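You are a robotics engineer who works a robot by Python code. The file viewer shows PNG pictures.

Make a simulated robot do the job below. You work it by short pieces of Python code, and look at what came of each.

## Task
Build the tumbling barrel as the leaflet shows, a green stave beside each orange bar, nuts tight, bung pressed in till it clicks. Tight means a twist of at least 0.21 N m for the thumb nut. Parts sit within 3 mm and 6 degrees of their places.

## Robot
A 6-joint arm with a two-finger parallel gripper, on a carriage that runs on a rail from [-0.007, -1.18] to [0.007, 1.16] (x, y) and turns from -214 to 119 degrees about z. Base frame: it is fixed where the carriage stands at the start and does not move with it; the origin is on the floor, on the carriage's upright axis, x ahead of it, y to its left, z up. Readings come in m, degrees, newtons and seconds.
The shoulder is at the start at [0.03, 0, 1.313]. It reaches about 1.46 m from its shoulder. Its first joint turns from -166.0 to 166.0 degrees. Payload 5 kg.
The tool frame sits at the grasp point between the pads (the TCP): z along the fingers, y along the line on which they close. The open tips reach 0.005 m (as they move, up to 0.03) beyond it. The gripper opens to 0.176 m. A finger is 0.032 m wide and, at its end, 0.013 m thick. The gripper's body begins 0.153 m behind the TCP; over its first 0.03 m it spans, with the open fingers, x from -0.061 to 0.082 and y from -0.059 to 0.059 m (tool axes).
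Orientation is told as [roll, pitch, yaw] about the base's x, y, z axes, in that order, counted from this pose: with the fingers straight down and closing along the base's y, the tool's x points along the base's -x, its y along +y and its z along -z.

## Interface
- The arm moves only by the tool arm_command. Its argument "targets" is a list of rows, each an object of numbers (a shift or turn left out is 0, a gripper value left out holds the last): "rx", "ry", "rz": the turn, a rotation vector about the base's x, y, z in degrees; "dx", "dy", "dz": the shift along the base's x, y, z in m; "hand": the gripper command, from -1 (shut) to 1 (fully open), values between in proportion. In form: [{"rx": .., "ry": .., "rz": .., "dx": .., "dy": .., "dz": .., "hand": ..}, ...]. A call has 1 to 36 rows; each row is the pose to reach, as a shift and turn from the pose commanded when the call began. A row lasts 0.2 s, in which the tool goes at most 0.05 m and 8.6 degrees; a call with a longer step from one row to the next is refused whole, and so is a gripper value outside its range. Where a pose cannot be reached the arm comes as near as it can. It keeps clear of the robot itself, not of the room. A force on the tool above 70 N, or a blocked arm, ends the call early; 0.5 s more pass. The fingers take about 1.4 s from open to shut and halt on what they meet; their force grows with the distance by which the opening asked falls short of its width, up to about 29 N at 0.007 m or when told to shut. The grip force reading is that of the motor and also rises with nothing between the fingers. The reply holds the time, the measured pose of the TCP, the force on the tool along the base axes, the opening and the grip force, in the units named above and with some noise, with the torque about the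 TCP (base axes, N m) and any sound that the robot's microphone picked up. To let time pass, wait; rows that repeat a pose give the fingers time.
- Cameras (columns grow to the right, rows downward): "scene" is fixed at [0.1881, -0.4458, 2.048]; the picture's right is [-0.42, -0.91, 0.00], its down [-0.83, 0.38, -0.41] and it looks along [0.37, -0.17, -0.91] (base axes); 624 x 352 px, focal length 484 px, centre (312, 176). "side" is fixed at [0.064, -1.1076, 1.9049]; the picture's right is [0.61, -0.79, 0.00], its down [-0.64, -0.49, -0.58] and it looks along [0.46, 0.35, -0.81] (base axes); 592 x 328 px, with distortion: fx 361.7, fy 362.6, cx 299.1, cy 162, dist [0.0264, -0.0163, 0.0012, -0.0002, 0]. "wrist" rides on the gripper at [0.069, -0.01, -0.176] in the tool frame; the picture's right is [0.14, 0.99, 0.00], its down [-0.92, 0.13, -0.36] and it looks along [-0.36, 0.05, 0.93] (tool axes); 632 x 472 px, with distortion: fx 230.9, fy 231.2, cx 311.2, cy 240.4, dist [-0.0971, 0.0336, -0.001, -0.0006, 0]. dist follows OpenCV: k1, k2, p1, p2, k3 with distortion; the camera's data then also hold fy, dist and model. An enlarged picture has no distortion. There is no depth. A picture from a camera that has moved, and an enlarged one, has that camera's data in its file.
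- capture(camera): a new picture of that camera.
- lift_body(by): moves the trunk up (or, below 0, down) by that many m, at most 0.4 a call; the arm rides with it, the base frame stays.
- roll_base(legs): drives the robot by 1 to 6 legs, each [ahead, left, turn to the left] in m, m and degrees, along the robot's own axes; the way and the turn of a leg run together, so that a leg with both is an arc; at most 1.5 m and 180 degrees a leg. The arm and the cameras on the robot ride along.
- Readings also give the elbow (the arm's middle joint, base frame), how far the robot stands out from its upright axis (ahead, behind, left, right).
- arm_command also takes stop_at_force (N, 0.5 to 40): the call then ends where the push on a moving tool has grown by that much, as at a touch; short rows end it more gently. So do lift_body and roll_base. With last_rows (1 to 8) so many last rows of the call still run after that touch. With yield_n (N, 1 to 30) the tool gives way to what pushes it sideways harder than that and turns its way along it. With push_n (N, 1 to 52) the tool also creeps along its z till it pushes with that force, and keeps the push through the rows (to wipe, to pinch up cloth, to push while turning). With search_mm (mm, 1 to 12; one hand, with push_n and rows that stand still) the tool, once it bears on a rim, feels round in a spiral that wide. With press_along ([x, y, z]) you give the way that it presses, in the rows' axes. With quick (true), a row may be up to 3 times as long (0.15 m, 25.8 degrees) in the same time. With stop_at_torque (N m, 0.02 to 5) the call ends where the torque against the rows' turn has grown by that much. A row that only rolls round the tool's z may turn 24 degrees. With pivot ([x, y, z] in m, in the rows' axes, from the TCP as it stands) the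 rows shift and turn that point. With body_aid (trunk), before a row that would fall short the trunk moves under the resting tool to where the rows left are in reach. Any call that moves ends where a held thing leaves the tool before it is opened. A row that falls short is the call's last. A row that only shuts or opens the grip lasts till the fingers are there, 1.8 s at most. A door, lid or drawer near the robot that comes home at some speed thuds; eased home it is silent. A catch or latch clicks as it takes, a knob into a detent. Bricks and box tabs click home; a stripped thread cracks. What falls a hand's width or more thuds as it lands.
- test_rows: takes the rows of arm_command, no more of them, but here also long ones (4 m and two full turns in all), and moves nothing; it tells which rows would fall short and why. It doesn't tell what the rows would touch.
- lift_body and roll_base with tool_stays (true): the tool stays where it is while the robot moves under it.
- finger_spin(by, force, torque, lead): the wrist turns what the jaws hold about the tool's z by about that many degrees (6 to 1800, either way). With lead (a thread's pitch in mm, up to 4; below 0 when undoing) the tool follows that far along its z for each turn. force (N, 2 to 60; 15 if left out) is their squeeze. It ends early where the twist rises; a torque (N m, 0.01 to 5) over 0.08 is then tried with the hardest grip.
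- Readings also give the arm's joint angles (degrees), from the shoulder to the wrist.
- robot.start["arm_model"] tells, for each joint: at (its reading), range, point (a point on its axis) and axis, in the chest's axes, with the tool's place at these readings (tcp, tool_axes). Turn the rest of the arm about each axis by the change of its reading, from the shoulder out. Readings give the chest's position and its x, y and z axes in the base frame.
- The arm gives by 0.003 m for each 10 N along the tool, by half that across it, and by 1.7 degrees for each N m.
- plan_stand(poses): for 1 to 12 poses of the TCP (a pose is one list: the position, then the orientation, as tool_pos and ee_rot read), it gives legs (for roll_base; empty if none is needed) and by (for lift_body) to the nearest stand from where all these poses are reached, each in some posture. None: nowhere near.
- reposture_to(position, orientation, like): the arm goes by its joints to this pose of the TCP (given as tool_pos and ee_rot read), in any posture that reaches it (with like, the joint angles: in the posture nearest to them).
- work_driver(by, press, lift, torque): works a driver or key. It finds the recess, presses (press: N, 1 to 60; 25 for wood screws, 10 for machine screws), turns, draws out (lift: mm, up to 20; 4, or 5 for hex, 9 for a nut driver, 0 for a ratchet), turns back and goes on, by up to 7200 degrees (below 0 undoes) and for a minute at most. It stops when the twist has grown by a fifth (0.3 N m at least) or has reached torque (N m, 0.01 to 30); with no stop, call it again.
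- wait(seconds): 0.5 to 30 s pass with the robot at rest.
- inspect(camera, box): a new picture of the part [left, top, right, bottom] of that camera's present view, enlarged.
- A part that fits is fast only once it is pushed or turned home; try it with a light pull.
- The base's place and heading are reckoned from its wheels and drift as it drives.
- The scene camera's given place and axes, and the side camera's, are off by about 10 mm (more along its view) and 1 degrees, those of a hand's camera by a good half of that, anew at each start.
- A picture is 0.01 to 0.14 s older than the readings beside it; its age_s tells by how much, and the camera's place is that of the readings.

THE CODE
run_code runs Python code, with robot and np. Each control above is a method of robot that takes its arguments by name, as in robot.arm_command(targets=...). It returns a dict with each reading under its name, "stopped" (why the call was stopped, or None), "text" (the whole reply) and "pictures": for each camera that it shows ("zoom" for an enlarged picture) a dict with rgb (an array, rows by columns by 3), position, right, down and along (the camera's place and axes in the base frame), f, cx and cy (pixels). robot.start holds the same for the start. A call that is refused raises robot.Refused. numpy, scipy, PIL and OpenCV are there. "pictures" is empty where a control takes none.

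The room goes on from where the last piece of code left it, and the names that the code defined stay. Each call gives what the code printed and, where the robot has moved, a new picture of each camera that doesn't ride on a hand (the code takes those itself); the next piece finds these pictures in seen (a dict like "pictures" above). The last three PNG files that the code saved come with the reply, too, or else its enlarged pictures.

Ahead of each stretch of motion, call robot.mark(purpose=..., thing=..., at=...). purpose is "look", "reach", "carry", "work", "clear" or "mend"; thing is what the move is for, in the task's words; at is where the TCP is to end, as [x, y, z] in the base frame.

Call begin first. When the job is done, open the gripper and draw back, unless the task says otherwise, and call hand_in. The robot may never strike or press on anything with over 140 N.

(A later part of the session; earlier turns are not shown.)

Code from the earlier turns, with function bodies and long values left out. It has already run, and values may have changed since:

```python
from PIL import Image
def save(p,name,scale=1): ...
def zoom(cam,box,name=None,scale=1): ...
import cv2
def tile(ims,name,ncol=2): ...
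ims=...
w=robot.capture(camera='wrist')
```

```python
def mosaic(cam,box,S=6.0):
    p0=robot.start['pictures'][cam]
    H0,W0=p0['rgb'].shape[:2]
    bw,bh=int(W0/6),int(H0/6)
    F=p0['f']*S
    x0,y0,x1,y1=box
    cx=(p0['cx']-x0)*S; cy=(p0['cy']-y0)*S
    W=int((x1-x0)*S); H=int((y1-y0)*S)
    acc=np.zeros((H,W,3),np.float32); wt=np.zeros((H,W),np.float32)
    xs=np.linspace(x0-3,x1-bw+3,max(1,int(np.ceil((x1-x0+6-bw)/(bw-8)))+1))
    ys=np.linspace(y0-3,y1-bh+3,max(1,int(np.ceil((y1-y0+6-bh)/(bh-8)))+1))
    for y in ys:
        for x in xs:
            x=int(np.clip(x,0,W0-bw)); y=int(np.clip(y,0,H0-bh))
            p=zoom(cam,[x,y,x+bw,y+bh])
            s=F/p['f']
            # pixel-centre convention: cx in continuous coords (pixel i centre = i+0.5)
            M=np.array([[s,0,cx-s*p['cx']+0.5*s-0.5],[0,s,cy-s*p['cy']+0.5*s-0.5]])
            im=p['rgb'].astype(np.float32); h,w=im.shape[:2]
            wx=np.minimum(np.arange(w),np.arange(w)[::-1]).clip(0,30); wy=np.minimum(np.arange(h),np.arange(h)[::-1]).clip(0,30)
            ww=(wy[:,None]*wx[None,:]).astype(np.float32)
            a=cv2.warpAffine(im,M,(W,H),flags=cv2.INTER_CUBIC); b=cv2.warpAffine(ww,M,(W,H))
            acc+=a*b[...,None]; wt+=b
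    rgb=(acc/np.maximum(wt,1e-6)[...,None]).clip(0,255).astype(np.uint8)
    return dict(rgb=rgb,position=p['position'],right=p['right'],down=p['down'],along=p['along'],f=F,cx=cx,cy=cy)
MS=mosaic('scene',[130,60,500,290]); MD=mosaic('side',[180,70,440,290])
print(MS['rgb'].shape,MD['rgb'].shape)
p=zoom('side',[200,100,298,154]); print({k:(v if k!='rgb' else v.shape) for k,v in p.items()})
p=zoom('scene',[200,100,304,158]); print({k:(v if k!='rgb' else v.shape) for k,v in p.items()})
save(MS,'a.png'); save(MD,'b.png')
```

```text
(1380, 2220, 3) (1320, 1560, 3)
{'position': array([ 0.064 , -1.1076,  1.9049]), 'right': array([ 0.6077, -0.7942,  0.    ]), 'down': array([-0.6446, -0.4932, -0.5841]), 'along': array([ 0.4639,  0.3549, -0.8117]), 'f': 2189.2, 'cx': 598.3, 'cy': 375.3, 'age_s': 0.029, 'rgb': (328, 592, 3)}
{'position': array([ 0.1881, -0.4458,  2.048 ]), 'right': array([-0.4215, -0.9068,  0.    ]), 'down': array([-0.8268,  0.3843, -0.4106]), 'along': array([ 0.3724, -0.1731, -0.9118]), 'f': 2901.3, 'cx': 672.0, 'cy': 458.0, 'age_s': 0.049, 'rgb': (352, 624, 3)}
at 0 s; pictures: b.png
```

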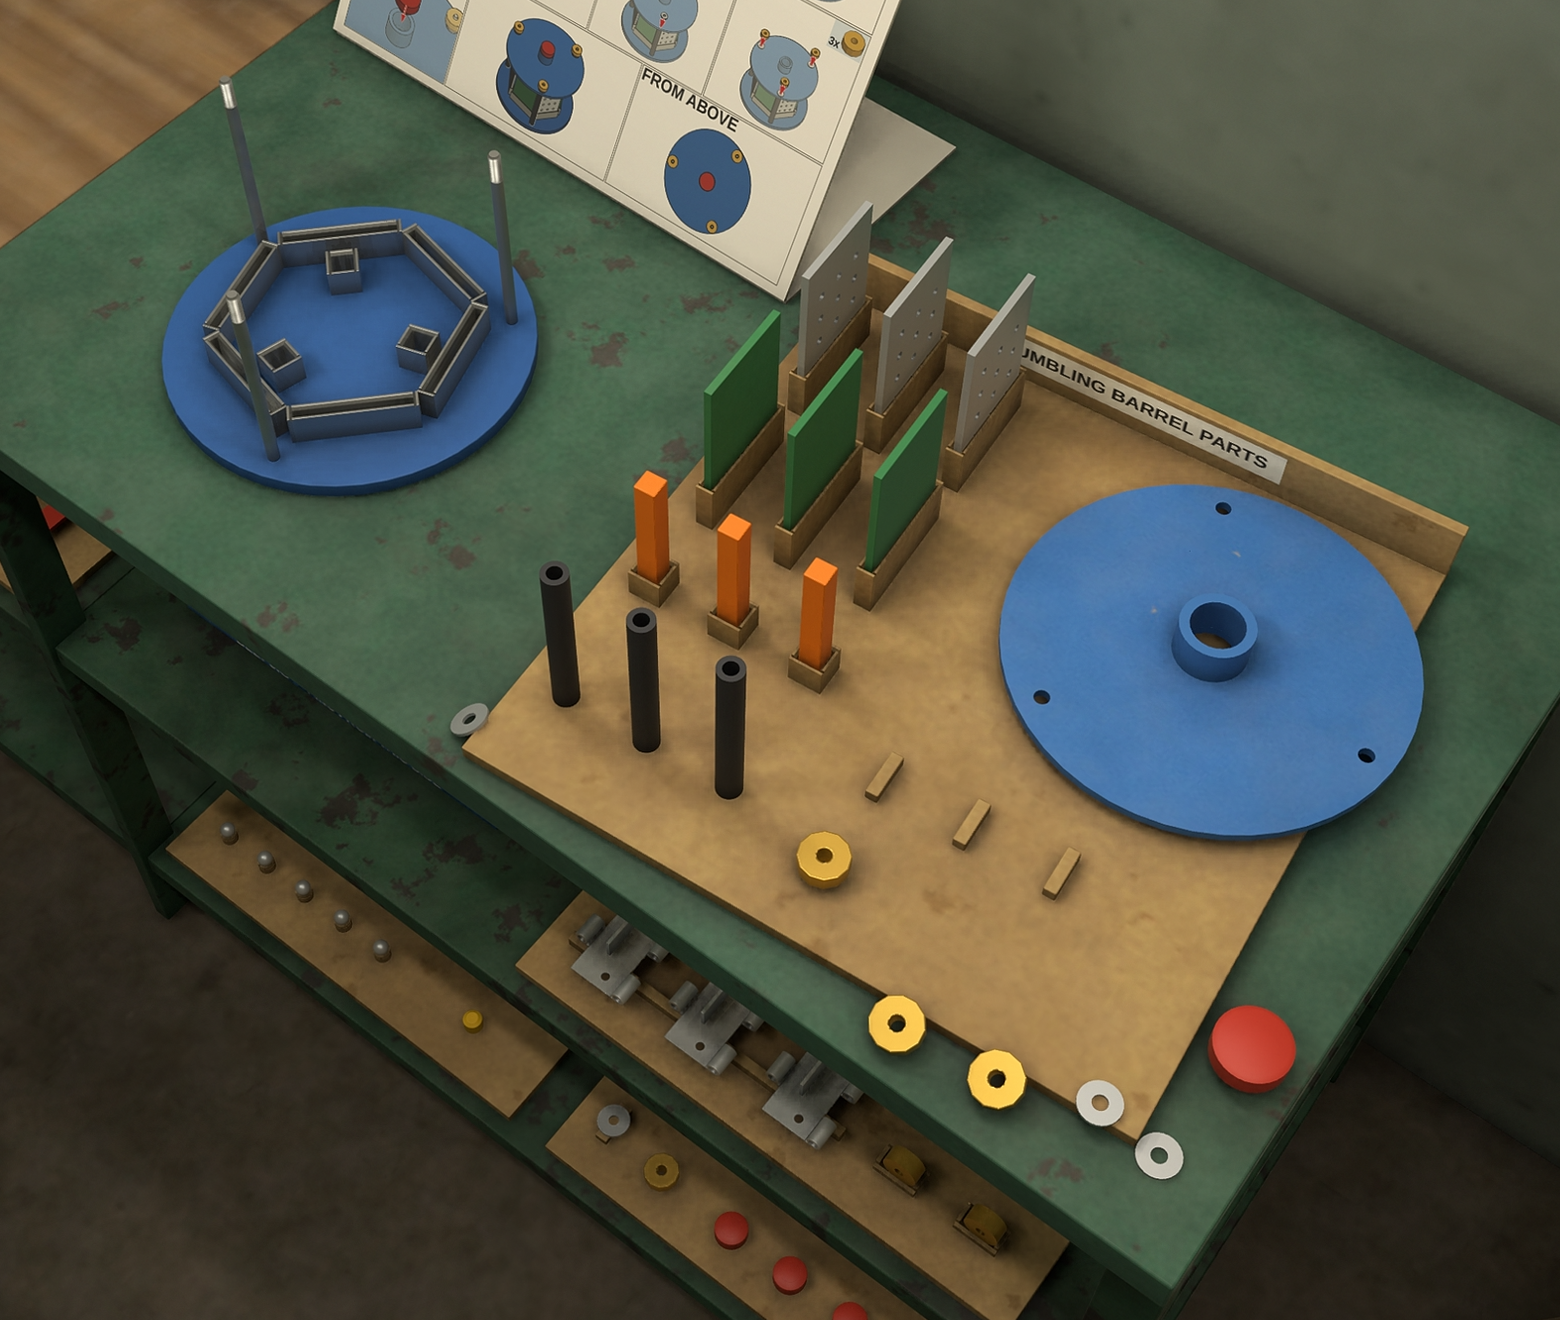

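View /workdir/runs/start0/a.png

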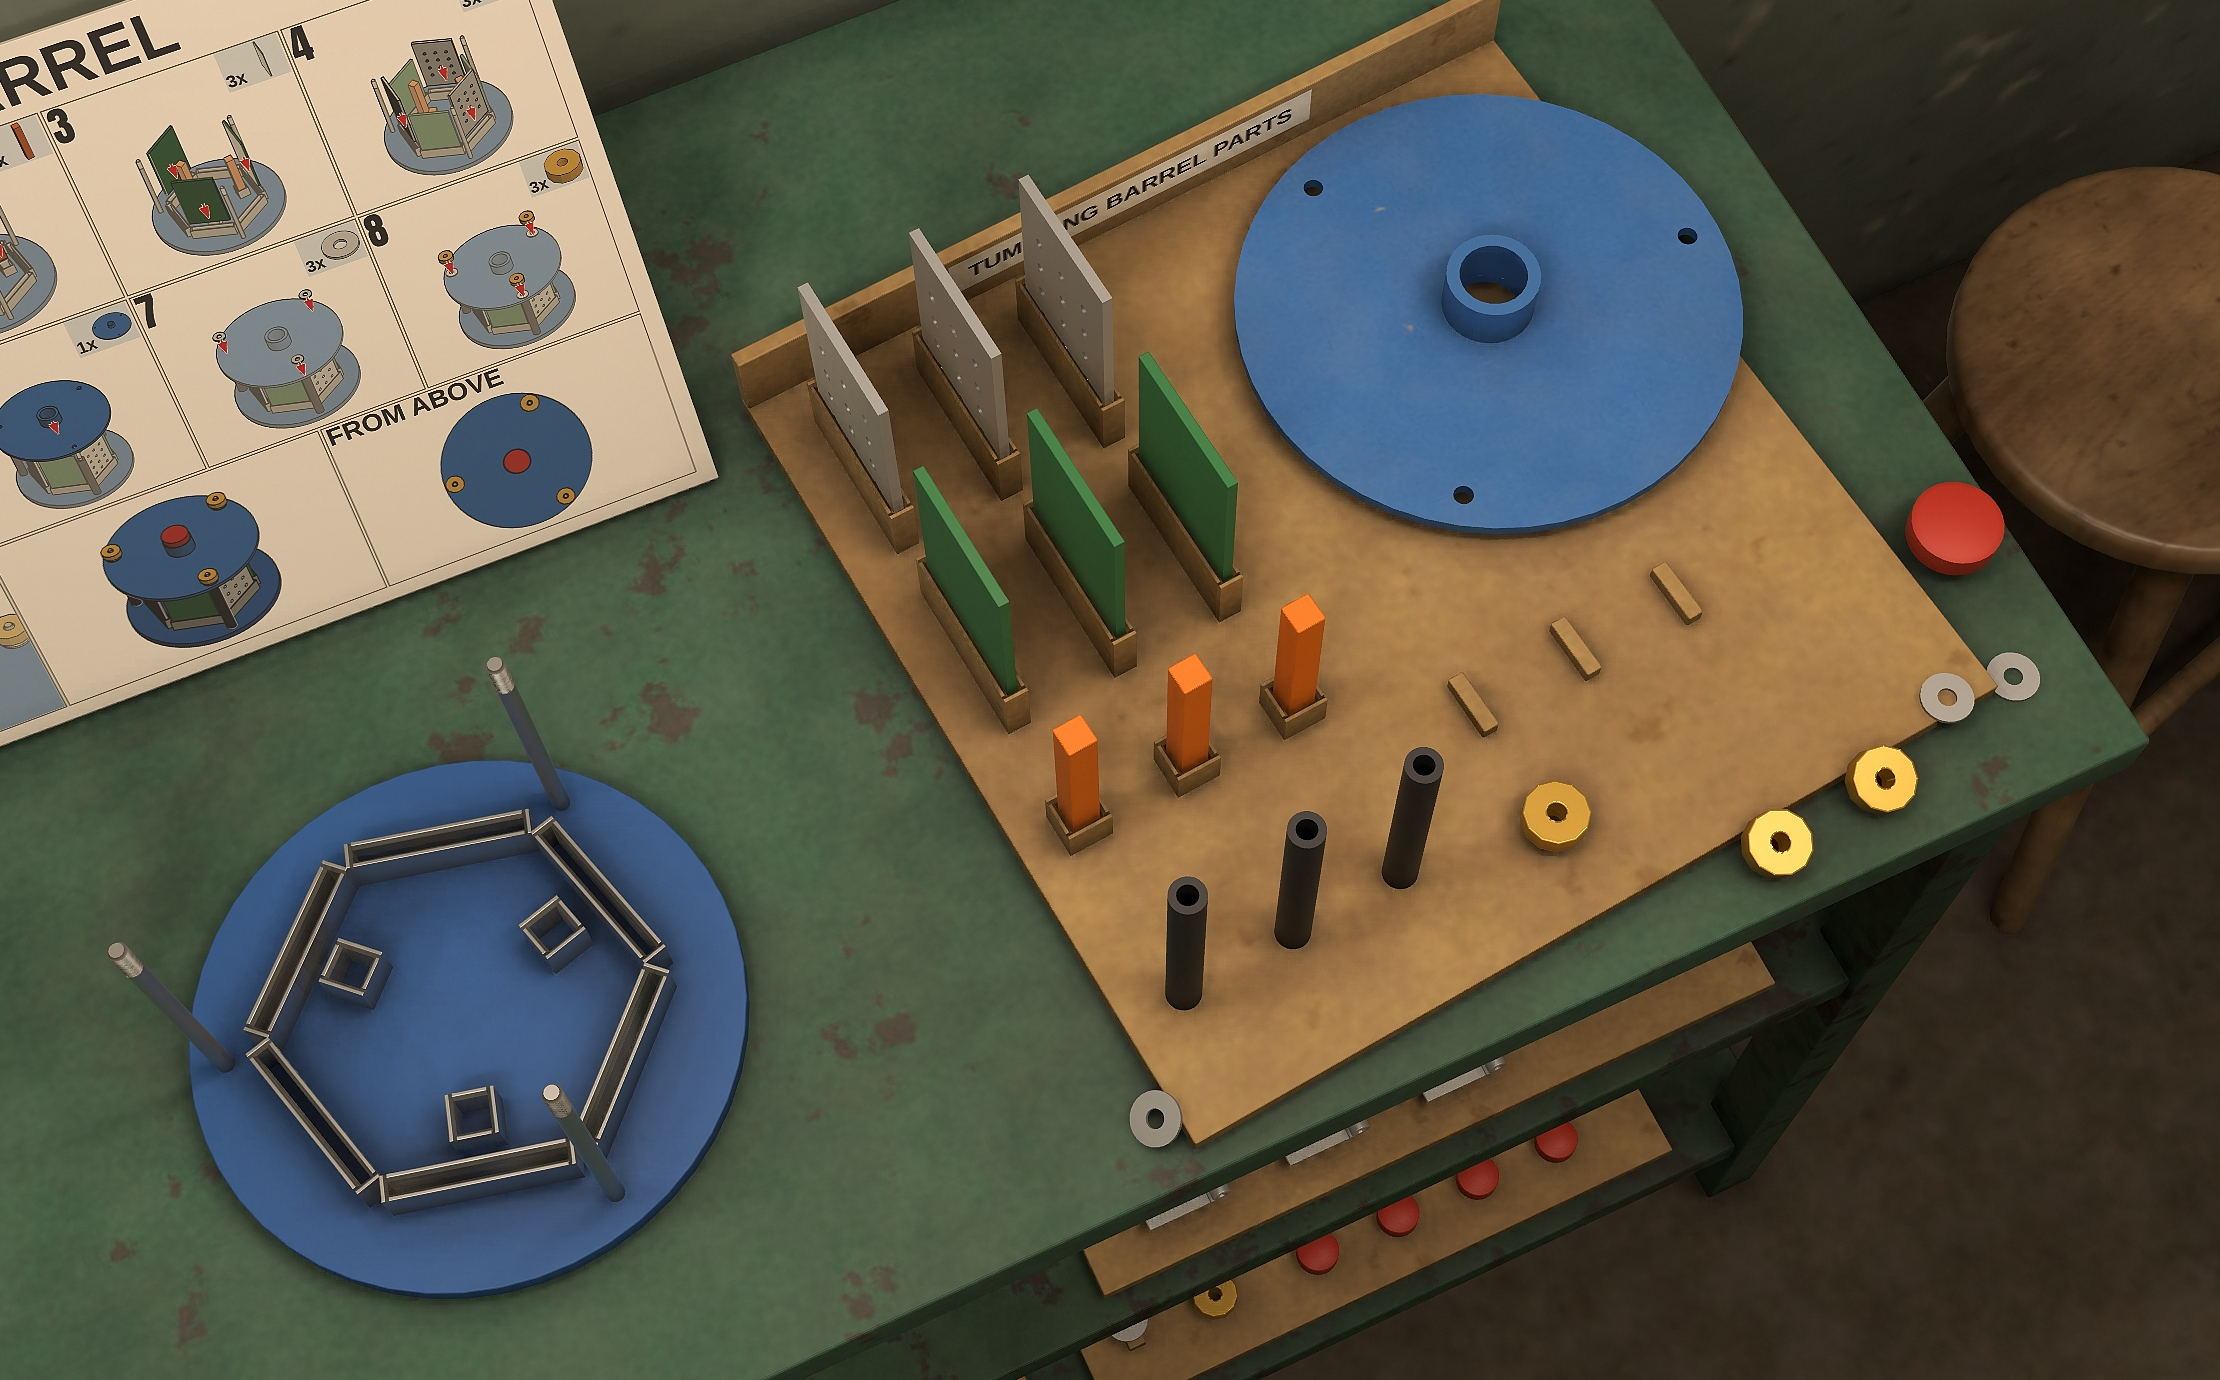

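```python
from scipy.spatial.transform import Rotation as Rot
from scipy.optimize import least_squares
np.set_printoptions(precision=4,suppress=True,linewidth=160)
def camR(p):
    R=np.array([p['right'],p['down'],p['along']],float).T
    U,_,Vt=np.linalg.svd(R); return U@Vt
def proj(p,X):
    X=np.atleast_2d(X); c=(X-p['position'])@camR(p)
    x=c[:,0]/c[:,2]; y=c[:,1]/c[:,2]
    if p.get('dist') is not None:
        k1,k2,p1,p2,k3=p['dist']; r2=x*x+y*y; g=1+k1*r2+k2*r2*r2+k3*r2**3
        x,y=x*g+2*p1*x*y+p2*(r2+2*x*x), y*g+p1*(r2+2*y*y)+2*p2*x*y
    return np.stack([p['cx']+p['f']*x,p['cy']+p.get('fy',p['f'])*y],1)
def ray(p,uv):
    x=(uv[0]-p['cx'])/p['f']; y=(uv[1]-p['cy'])/p.get('fy',p['f'])
    if p.get('dist') is not None:
        x,y=cv2.undistortPointsIter(np.array([[[x,y]]],float),np.eye(3),np.array(p['dist']),None,None,(3,50,1e-10))[0,0]
    d=camR(p)@np.array([x,y,1.]); return np.array(p['position'],float),d/np.linalg.norm(d)
def onz(p,uv,z):
    o,d=ray(p,uv); return o+d*(z-o[2])/d[2]
def tri(obs):
    A=np.zeros((3,3)); b=np.zeros(3)
    for p,uv in obs:
        o,d=ray(p,uv); M=np.eye(3)-np.outer(d,d); A+=M; b+=M@o
    X=np.linalg.solve(A,b)
    return X,[float(np.linalg.norm(np.cross(X-ray(p,uv)[0],ray(p,uv)[1]))) for p,uv in obs]
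def adj(p,e):
    q=dict(p); R=Rot.from_rotvec(e[3:6]).as_matrix()@camR(p)
    q['position']=np.array(p['position'])+e[:3]; q['right'],q['down'],q['along']=R.T; return q
PT={'rodA':((116,950),(225,79)),'rodB':((494,664),(494,155)),'rodC':((551,1092),(233,295)),
'sl1':((1187,895),(554,573)),'sl2':((1306,829),(641,620)),'sl3':((1423,765),(730,668)),
'bar1':((1075,735),(650,484)),'bar2':((1190,674),(734,527)),'bar3':((1303,613),(820,572)),
'lh1':((1313,187),(1223,508)),'lh2':((1687,236),(1366,755)),'lh3':((1463,495),(1041,696)),'neck':((1493,271),(1217,628)),
'nut1':((1557,812),(824,855)),'nut2':((1780,842),(897,1023)),'nut3':((1885,778),(996,1079)),
'w1':((1155,1118),(469,719)),'w2':((1947,697),(1100,1102)),'w3':((2013,676),(1159,1155)),'bung':((1957,521),(1253,1043)),
'tc1':((1197,1140),(462,748)),'tc2':((1996,686),(1138,1135)),'tab':((2148,740),(1172,1290)),'leaf':((717,477),(786,299))}
names=list(PT)
X0=np.array([tri([(MS,PT[n][0]),(MD,PT[n][1])])[0] for n in names])
def res(v):
    a=adj(MS,v[:6]); b=adj(MD,v[6:12]); X=v[12:].reshape(-1,3); D=dict(zip(names,X))
    r=[(proj(a,X)-np.array([PT[n][0] for n in names])).ravel(),(proj(b,X)-np.array([PT[n][1] for n in names])).ravel()]
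    r+=[v[:3]/.008,v[3:6]/.012,v[6:9]/.008,v[9:12]/.012]
    for g in (['rodA','rodB','rodC'],['sl1','sl2','sl3'],['bar1','bar2','bar3'],['lh1','lh2','lh3'],['tc1','tc2']):
        z=np.array([D[n][2] for n in g]); r.append((z-z.mean())/.0003)
    return np.concatenate(r)
s=least_squares(res,np.r_[np.zeros(12),X0.ravel()]); print(s.x[:12],np.sqrt(2*s.cost/len(names)))
S1=adj(MS,s.x[:6]); D1=adj(MD,s.x[6:12])
for n,X in zip(names,s.x[12:].reshape(-1,3)): print(n,X,np.round(tri([(S1,PT[n][0]),(D1,PT[n][1])])[1][0]*1e3,2))
```

```text
[-0.0004  0.0003 -0.001   0.0124 -0.009  -0.0027  0.0004 -0.0003  0.001  -0.0041 -0.0051  0.002 ] 1.3204611122675607
rodA [ 0.6961 -0.247   0.985 ] 0.06
rodB [ 0.7481 -0.4226  0.985 ] 0.17
rodC [ 0.57  -0.38   0.985] 0.16
sl1 [ 0.5463 -0.6372  0.96  ] 0.01
sl2 [ 0.5511 -0.6928  0.96  ] 0.04
sl3 [ 0.5558 -0.7482  0.9601] 0.02
bar1 [ 0.6373 -0.6298  0.9386] 0.03
bar2 [ 0.642  -0.6853  0.9386] 0.15
bar3 [ 0.6469 -0.741   0.9386] 0.12
lh1 [ 0.8888 -0.8738  0.8512] 0.06
lh2 [ 0.7851 -1.0247  0.8512] 0.26
lh3 [ 0.7059 -0.8591  0.8513] 0.24
neck [ 0.7942 -0.9199  0.8754] 1.39
nut1 [ 0.5465 -0.8209  0.8533] 0.07
nut2 [ 0.4944 -0.9061  0.8438] 0.11
nut3 [ 0.5006 -0.964   0.8439] 0.19
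w1 [ 0.5016 -0.6023  0.8341] 0.18
w2 [ 0.5242 -1.0123  0.8395] 0.16
w3 [ 0.5231 -1.0502  0.8291] 0.07
bung [ 0.5956 -1.0592  0.8501] 0.06
tc1 [ 0.4838 -0.6137  0.8379] 0.71
tc2 [ 0.5207 -1.0365  0.8379] 1.11
tab [ 0.4703 -1.0904  0.8241] 0.39
leaf [ 0.8782 -0.5503  0.8292] 0.99
at 0 s; pictures: none, as the robot has not moved
```

```python
def crop(p,box,s=1):
    x0,y0,x1,y1=[int(b) for b in box]
    im=p['rgb'][y0:y1,x0:x1]
    im=cv2.resize(im,None,fx=s,fy=s,interpolation=cv2.INTER_CUBIC)
    q=dict(p); q['rgb']=im; q['f']=p['f']*s; q['cx']=(p['cx']-x0)*s; q['cy']=(p['cy']-y0)*s
    if 'fy' in p: q['fy']=p['fy']*s
    return q
def ortho(p,c,z,half,res=0.0002,yaw=0):
    # top view of plane z: picture up = +x, picture left = +y (turned by yaw)
    hx,hy=half if hasattr(half,'__len__') else (half,half)
    u=(np.arange(int(2*hy/res))+.5)*res-hy; v=(np.arange(int(2*hx/res))+.5)*res-hx
    U,V=np.meshgrid(u,v); ca,sa=np.cos(np.radians(yaw)),np.sin(np.radians(yaw))
    X=np.stack([c[0]+(-V)*ca-(-U)*sa,c[1]+(-V)*sa+(-U)*ca,np.full(U.shape,z)],-1).reshape(-1,3)
    uv=proj(p,X).reshape(U.shape+(2,)).astype(np.float32)-0.5
    return cv2.remap(p['rgb'],uv[...,0],uv[...,1],cv2.INTER_CUBIC)
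ca=crop(S1,[230,790,690,1230],3); cb=crop(D1,[190,200,510,460],4)
save(ca,'a.png'); save(cb,'b.png')
```

```text
at 0 s; pictures: a.png, b.png
```

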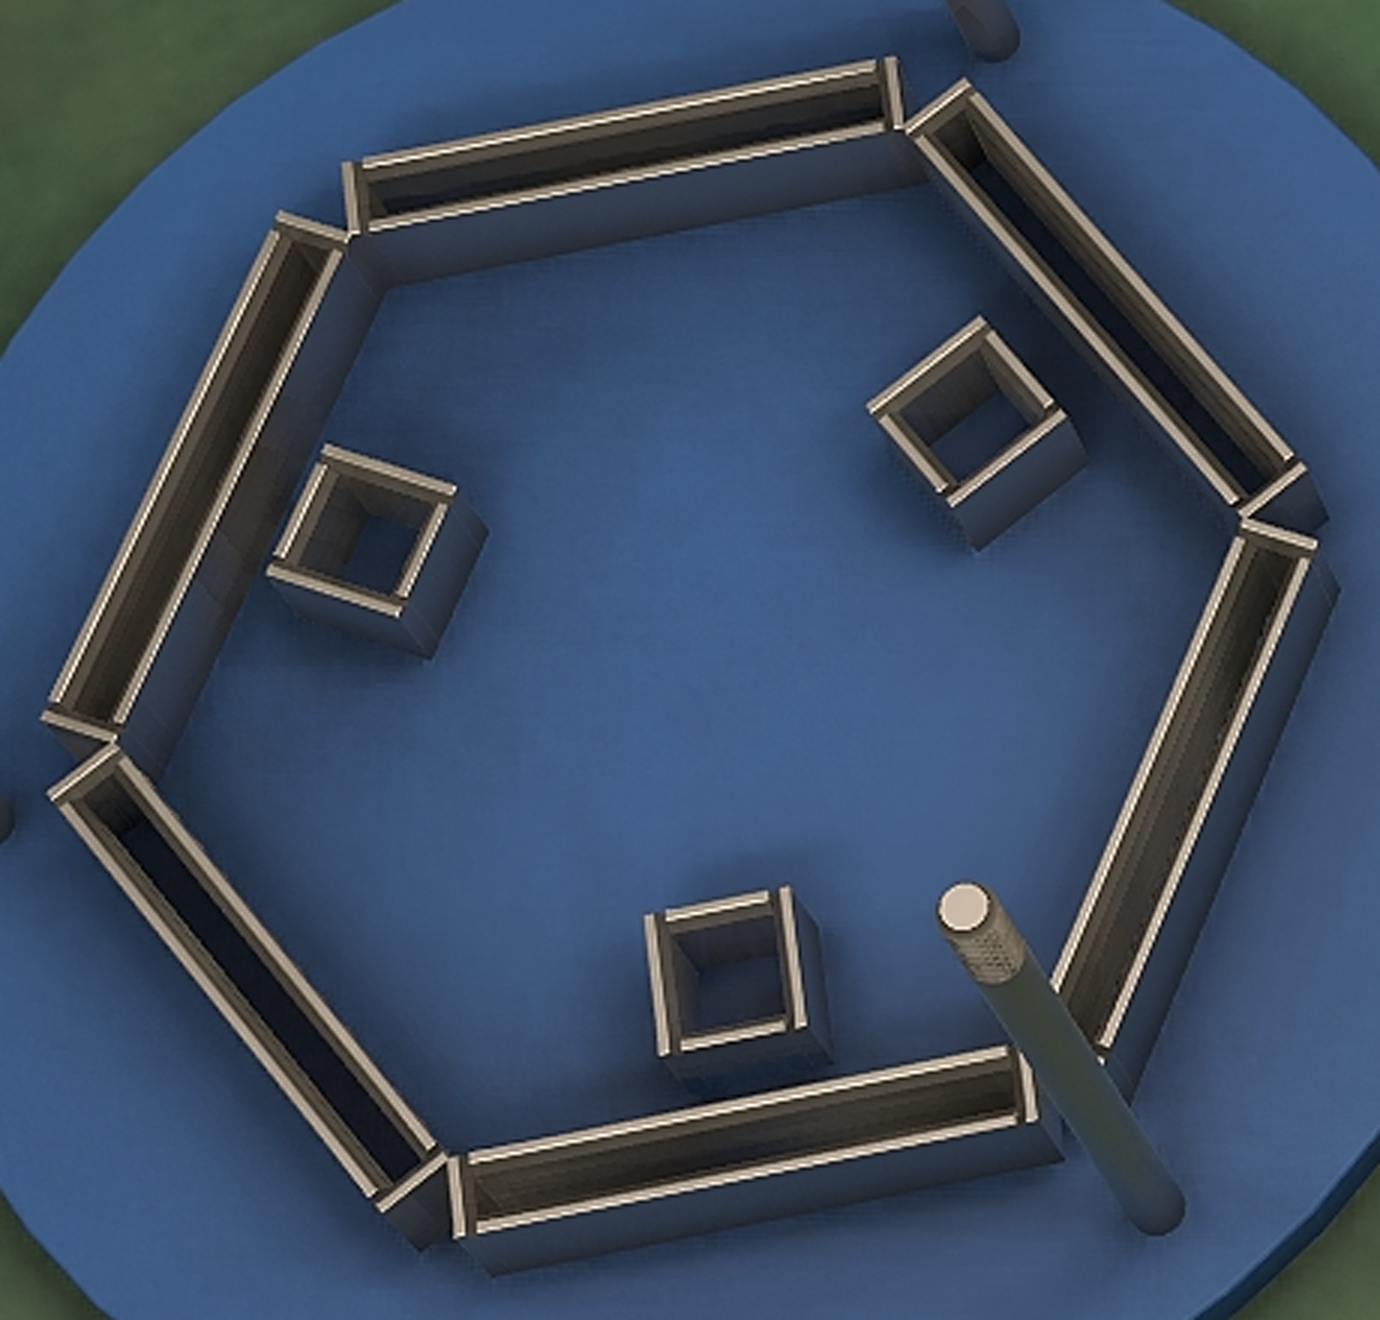

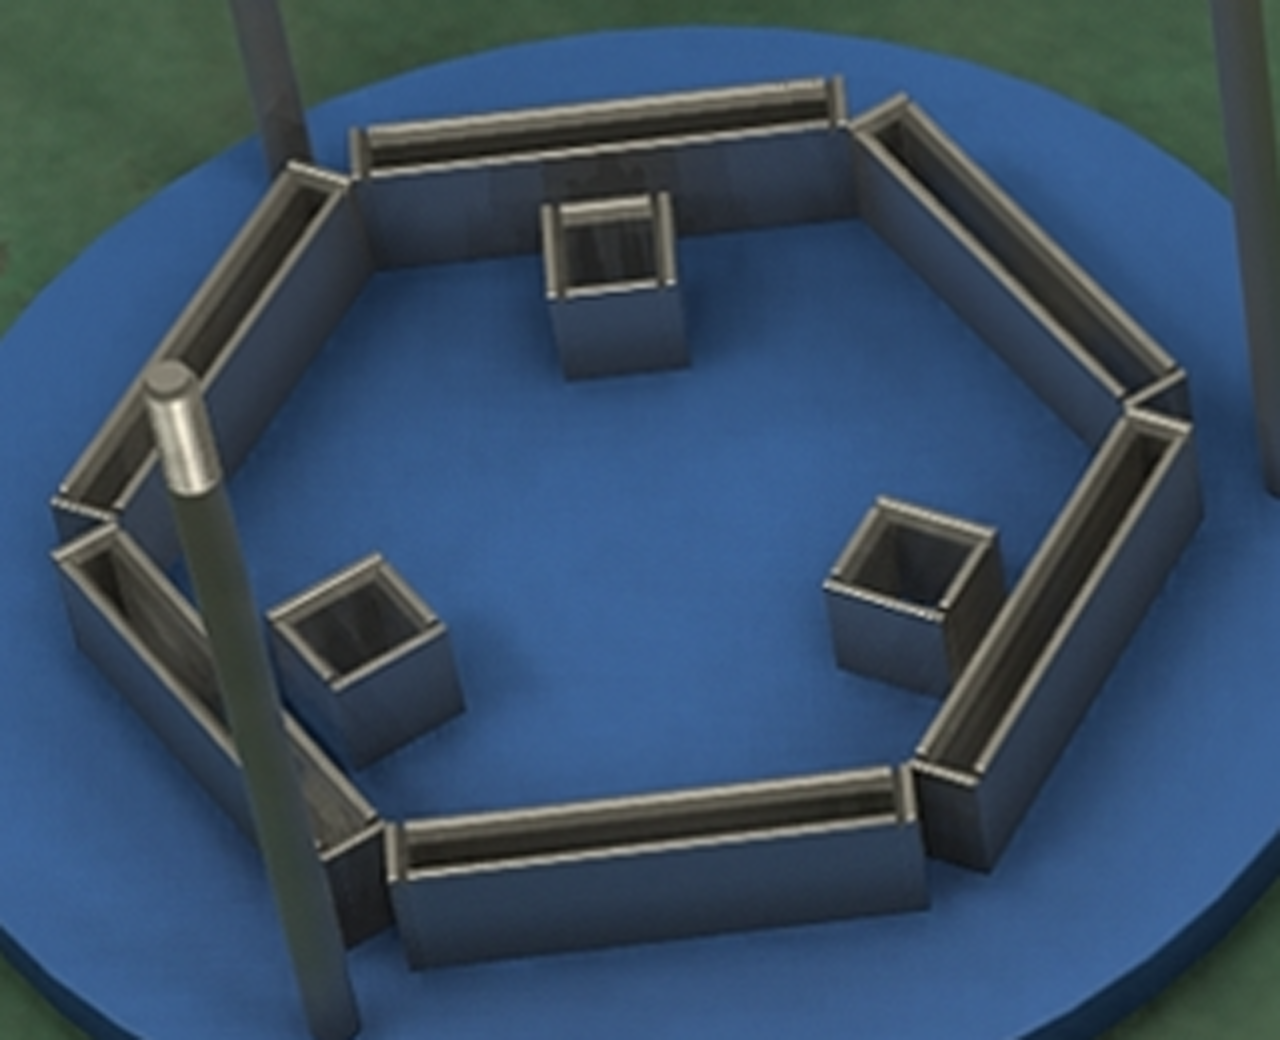

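```python
L={'sA1':((325,445),(670,192)),'sA2':((458,486),(679,285)),'sA3':((401,616),(548,298)),'sA4':((266,573),(541,206)),
'sB1':((981,316),(999,531)),'sB2':((1068,414),(942,620)),'sB3':((951,507),(823,585)),'sB4':((865,406),(881,496)),
'sC1':((789,886),(381,554)),'sC2':((806,1024),(447,626)),'sC3':((659,1057),(335,690)),'sC4':((644,915),(267,617)),
'sAfoot':((430,659),(566,381)),'sAfoot2':((489,528),(690,367)),'slotfoot':((385,289),(860,218)),'slotfoot2':((1064,1160),(347,948)),
'h1':((281,210),(842,74)),'h2':((40,717),(350,130)),'h3':((967,78),(1192,424)),'h4':((1307,467),(978,786)),'h5':((1319,541),(917,821)),'h6':((455,1239),(52,557))}
for n,(u,v) in L.items():
    X,e=tri([(ca,u),(cb,v)]); print(n,X,round(e[0]*1e3,2))
Cb=np.mean([s.x[12:].reshape(-1,3)[i] for i in range(3)],0); print(Cb)
Image.fromarray(np.hstack([ortho(S1,Cb,0.8535,0.1,0.00025),ortho(D1,Cb,0.8535,0.1,0.00025)])).save('a.png')
cc=crop(S1,[780,160,1360,870],2); cd=crop(D1,[610,180,1070,710],2.5)
save(cc,'b.png'); save(cd,'c.png')
```

```text
sA1 [ 0.7217 -0.3125  0.8556] 0.27
sA2 [ 0.7074 -0.3279  0.8554] 0.2
sA3 [ 0.6914 -0.314   0.8569] 0.05
sA4 [ 0.7061 -0.2984  0.8563] 0.01
sB1 [ 0.6988 -0.4061  0.8565] 0.13
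sB2 [ 0.6787 -0.4121  0.8575] 0.05
sB3 [ 0.6729 -0.3917  0.8567] 0.08
sB4 [ 0.6931 -0.3858  0.8561] 0.06
sC1 [ 0.6186 -0.3531  0.886 ] 0.0
sC2 [ 0.6205 -0.3481  0.8543] 9.97
sC3 [ 0.6257 -0.3223  0.8246] 0.36
sC4 [ 0.6223 -0.3292  0.8609] 9.9
sAfoot [ 0.6922 -0.3134  0.8357] 0.03
sAfoot2 [ 0.707  -0.3279  0.8364] 0.25
slotfoot [ 0.7501 -0.3263  0.835 ] 0.04
slotfoot2 [ 0.5819 -0.3707  0.8376] 0.18
h1 [ 0.7576 -0.3189  0.8585] 0.02
h2 [ 0.6988 -0.2621  0.8573] 0.14
h3 [ 0.7333 -0.4175  0.8598] 0.04
h4 [ 0.6556 -0.4406  0.8589] 0.09
h5 [ 0.6443 -0.438   0.8592] 0.12
h6 [ 0.6012 -0.2909  0.8574] 0.12
[ 0.6714 -0.3498  0.985 ]
at 0 s; pictures: a.png, b.png, c.png
```

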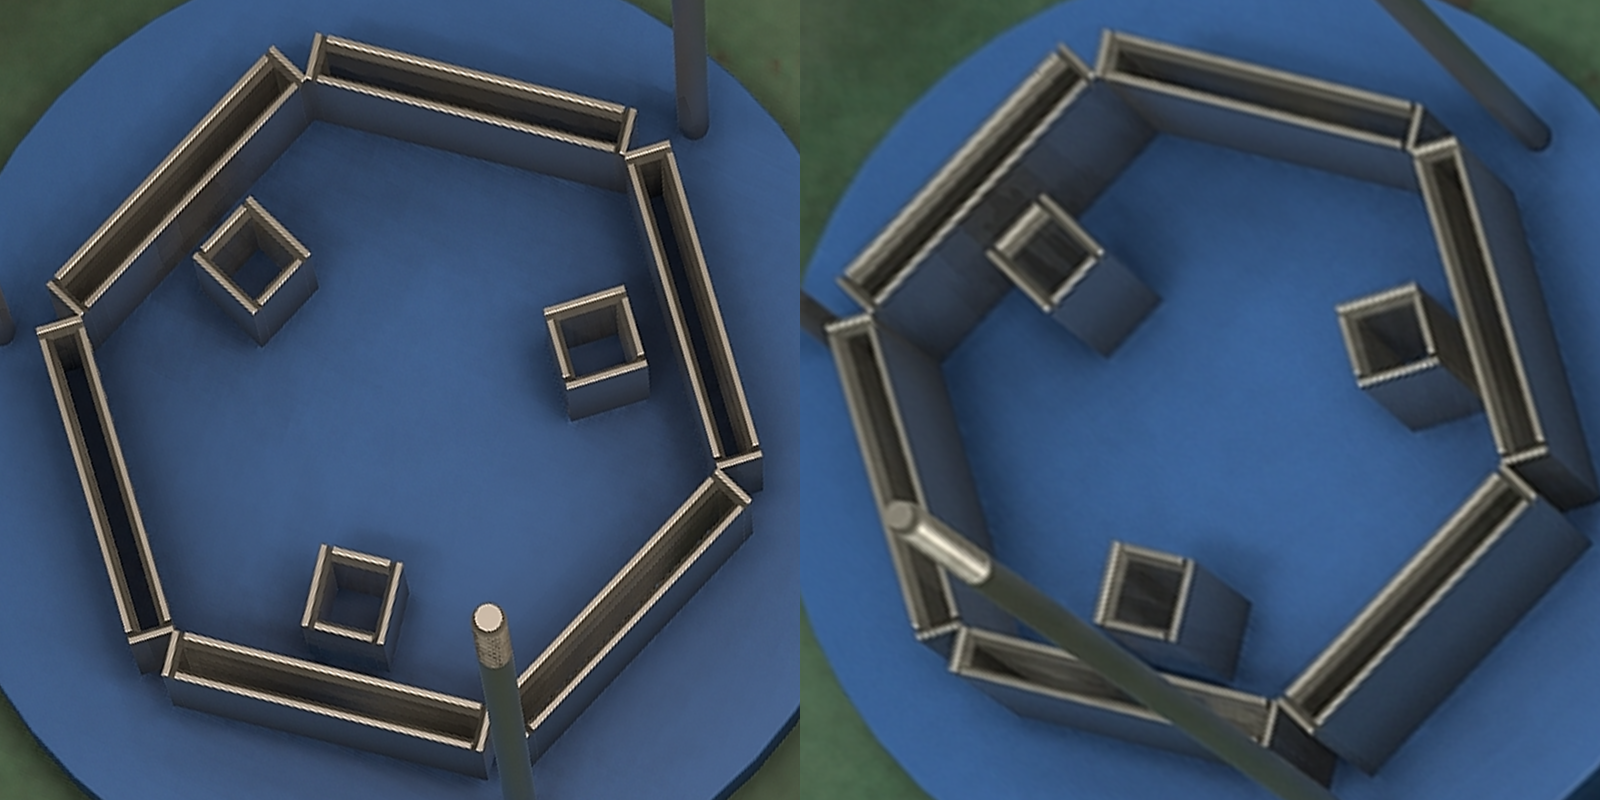

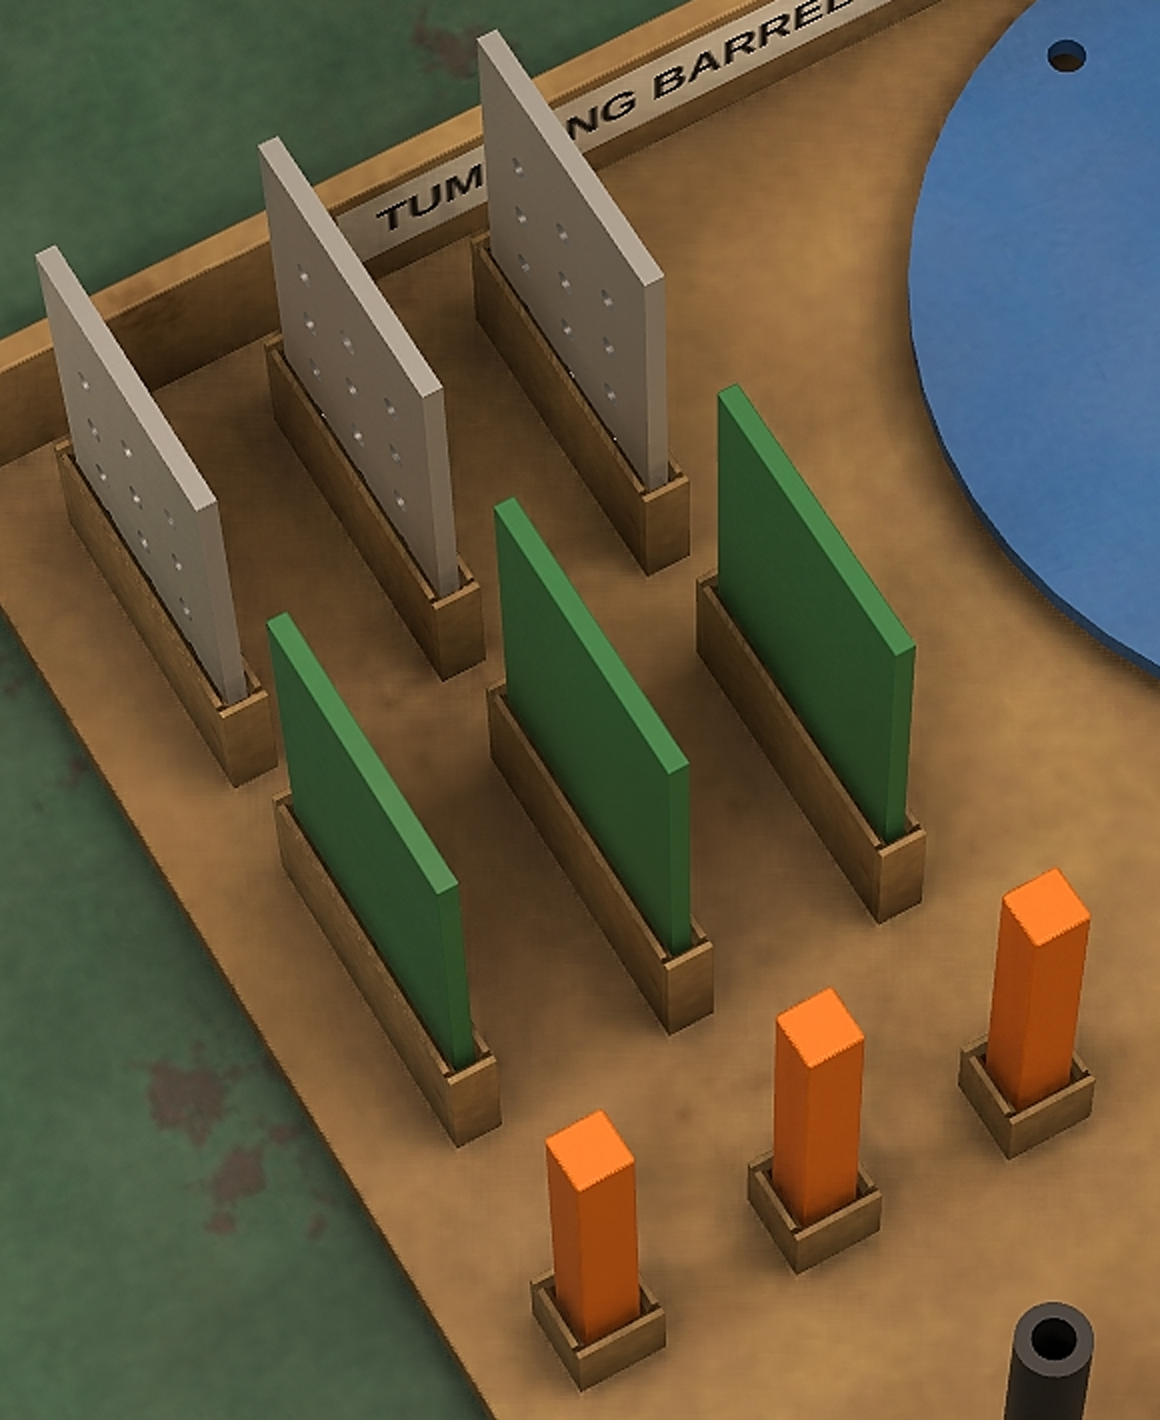

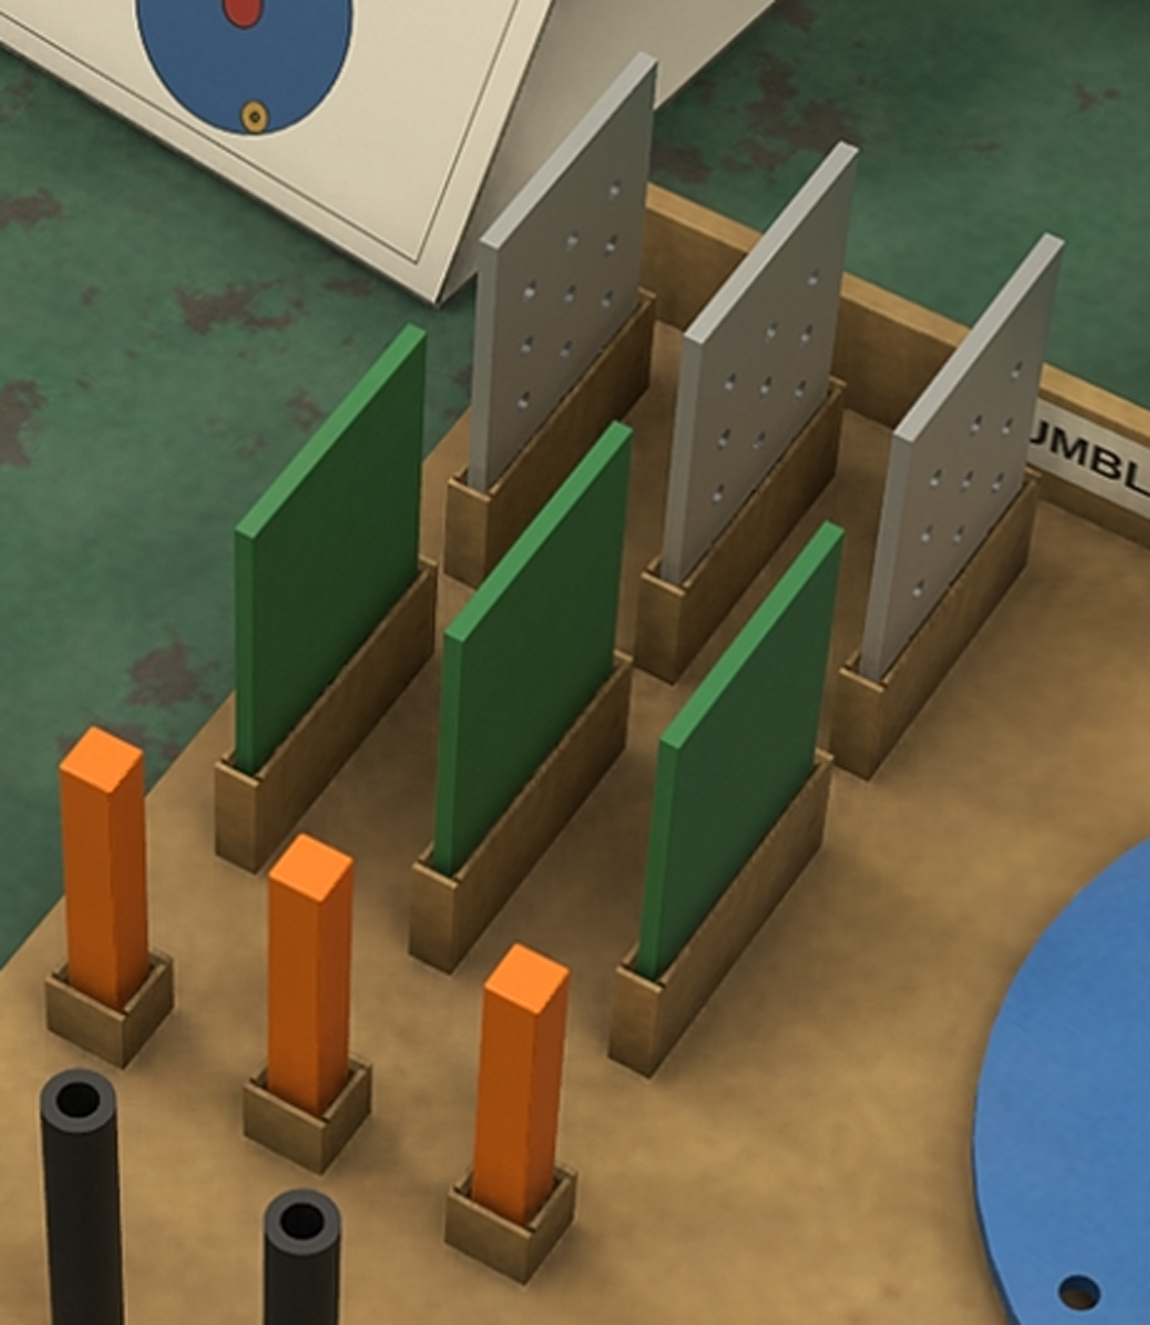

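```python
ST={'g1':(((448,888),(244,533)),((277,618),(417,329))),'g2':(((679,767),(453,636)),((504,503),(623,426))),'g3':(((905,649),(670,743)),((728,388),(834,527))),
'y1':(((206,506),(488,244)),((46,251),(648,57))),'y2':(((433,391),(692,339)),((268,142),(849,146))),'y3':(((654,281),(903,437)),((487,35),(1054,238)))}
for n,(a,b) in ST.items():
    A=tri([(cc,a[0]),(cd,a[1])])[0]; B=tri([(cc,b[0]),(cd,b[1])])[0]
    print(n,(A+B)/2,np.linalg.norm(A-B).round(4),np.degrees(np.arctan2(*(B-A)[[1,0]])).round(2),(B-A)[2].round(4))
P=[tri([(cc,u),(cd,v)])[0] for u,v in [((600,1110),(141,750)),((634,1160),(109,793)),((581,1190),(60,767)),((546,1139),(93,726))]]
print(np.array(P),[np.linalg.norm(P[i]-P[i-1]).round(4) for i in range(4)])
print('holder foot',tri([(cc,(500,1125)),(cd,(256,873))]),tri([(cc,(665,1345)),(cd,(124,1067))]),'holder top',tri([(cc,(497,1058)),(cd,(256,783))]),tri([(cc,(664,1311)),(cd,(123,1018))]))
w=robot.capture(camera='wrist'); print({k:v for k,v in w.items() if k!='pictures'})
print(robot.plan_stand(poses=[[0.794,-0.92,0.89,0,0,0],[0.794,-0.92,1.08,0,0,0],[0.596,-1.06,0.87,0,0,0],[0.5,-0.6,0.86,0,0,0],[0.7,-0.25,1.1,0,0,0]])['text'])
```

```text
g1 [ 0.7337 -0.6217  0.9581] 0.075 4.88 -0.0007
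g2 [ 0.7384 -0.6773  0.9585] 0.0752 4.88 -0.0011
g3 [ 0.7433 -0.733   0.9584] 0.0746 4.81 -0.0001
y1 [ 0.8405 -0.6127  0.9574] 0.0752 4.69 -0.0008
y2 [ 0.8451 -0.6684  0.958 ] 0.0756 4.83 -0.0013
y3 [ 0.8499 -0.724   0.958 ] 0.0748 4.83 -0.0001
[[ 0.6447 -0.6355  0.939 ]
 [ 0.6313 -0.6371  0.9384]
 [ 0.6298 -0.6242  0.9391]
 [ 0.6436 -0.6225  0.9387]] [np.float64(0.013), np.float64(0.0135), np.float64(0.013), np.float64(0.014)]
holder foot (array([ 0.6938, -0.631 ,  0.8359]), [0.00031086039677415464, 0.00031086039677413003]) (array([ 0.6282, -0.6417,  0.8372]), [0.00024379816146505057, 0.00024379816146491017]) holder top (array([ 0.6931, -0.6314,  0.8734]), [0.0001762237339739629, 0.00017622373397381736]) (array([ 0.6283, -0.6417,  0.8574]), [0.0002871562514419538, 0.00028715625144198296])
{'stopped': None, 'text': 'taken', 'taken': ''}
legs: [[-0.0026, -0.4556, 0.0]]
by: 0.0
at 0 s; pictures: scene, side
```

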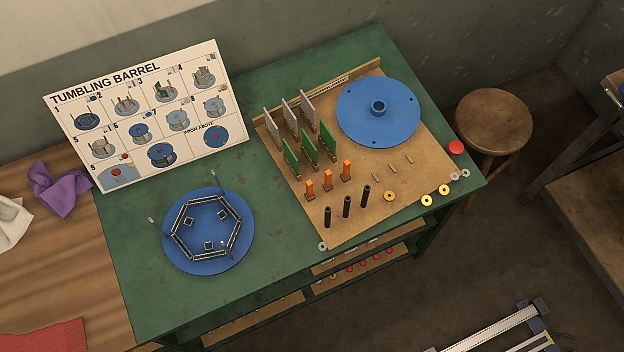

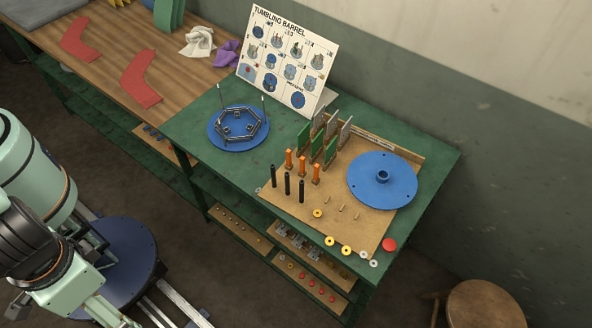

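```python
p0=np.array(robot.start['tool_pos'])
for ys in (0.22,0.27,0.32):
    for T in ([0.794,-0.92,0.88],[0.794,-0.92,1.10],[0.596,-1.06,0.86],[0.596,-1.06,1.05],[0.5,-0.6,0.85],[0.57,-0.38,1.05],[0.64,-0.34,0.94]):
        d=np.array(T)+[0,ys,0]-p0
        mid=np.array([0.5,-0.5,1.1])-p0
        r=robot.test_rows(targets=[dict(dx=mid[0],dy=mid[1],dz=mid[2]),dict(dx=d[0],dy=d[1],dz=d[2])])
        print(ys,T,r['text'][:200].replace('\n',' | '))
```

```text
0.22 [0.794, -0.92, 0.88] every row is in reach
0.22 [0.794, -0.92, 1.1] every row is in reach
0.22 [0.596, -1.06, 0.86] every row is in reach
0.22 [0.596, -1.06, 1.05] every row is in reach
0.22 [0.5, -0.6, 0.85] every row is in reach
0.22 [0.57, -0.38, 1.05] every row is in reach
0.22 [0.64, -0.34, 0.94] every row is in reach
0.27 [0.794, -0.92, 0.88] every row is in reach
0.27 [0.794, -0.92, 1.1] every row is in reach
0.27 [0.596, -1.06, 0.86] every row is in reach
0.27 [0.596, -1.06, 1.05] every row is in reach
0.27 [0.5, -0.6, 0.85] every row is in reach
0.27 [0.57, -0.38, 1.05] every row is in reach
0.27 [0.64, -0.34, 0.94] every row is in reach
0.32 [0.794, -0.92, 0.88] every row is in reach
0.32 [0.794, -0.92, 1.1] every row is in reach
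0.32 [0.596, -1.06, 0.86] every row is in reach
0.32 [0.596, -1.06, 1.05] every row is in reach
0.32 [0.5, -0.6, 0.85] every row is in reach
0.32 [0.57, -0.38, 1.05] every row is in reach
0.32 [0.64, -0.34, 0.94] every row is in reach
at 0 s; pictures: scene, side
```

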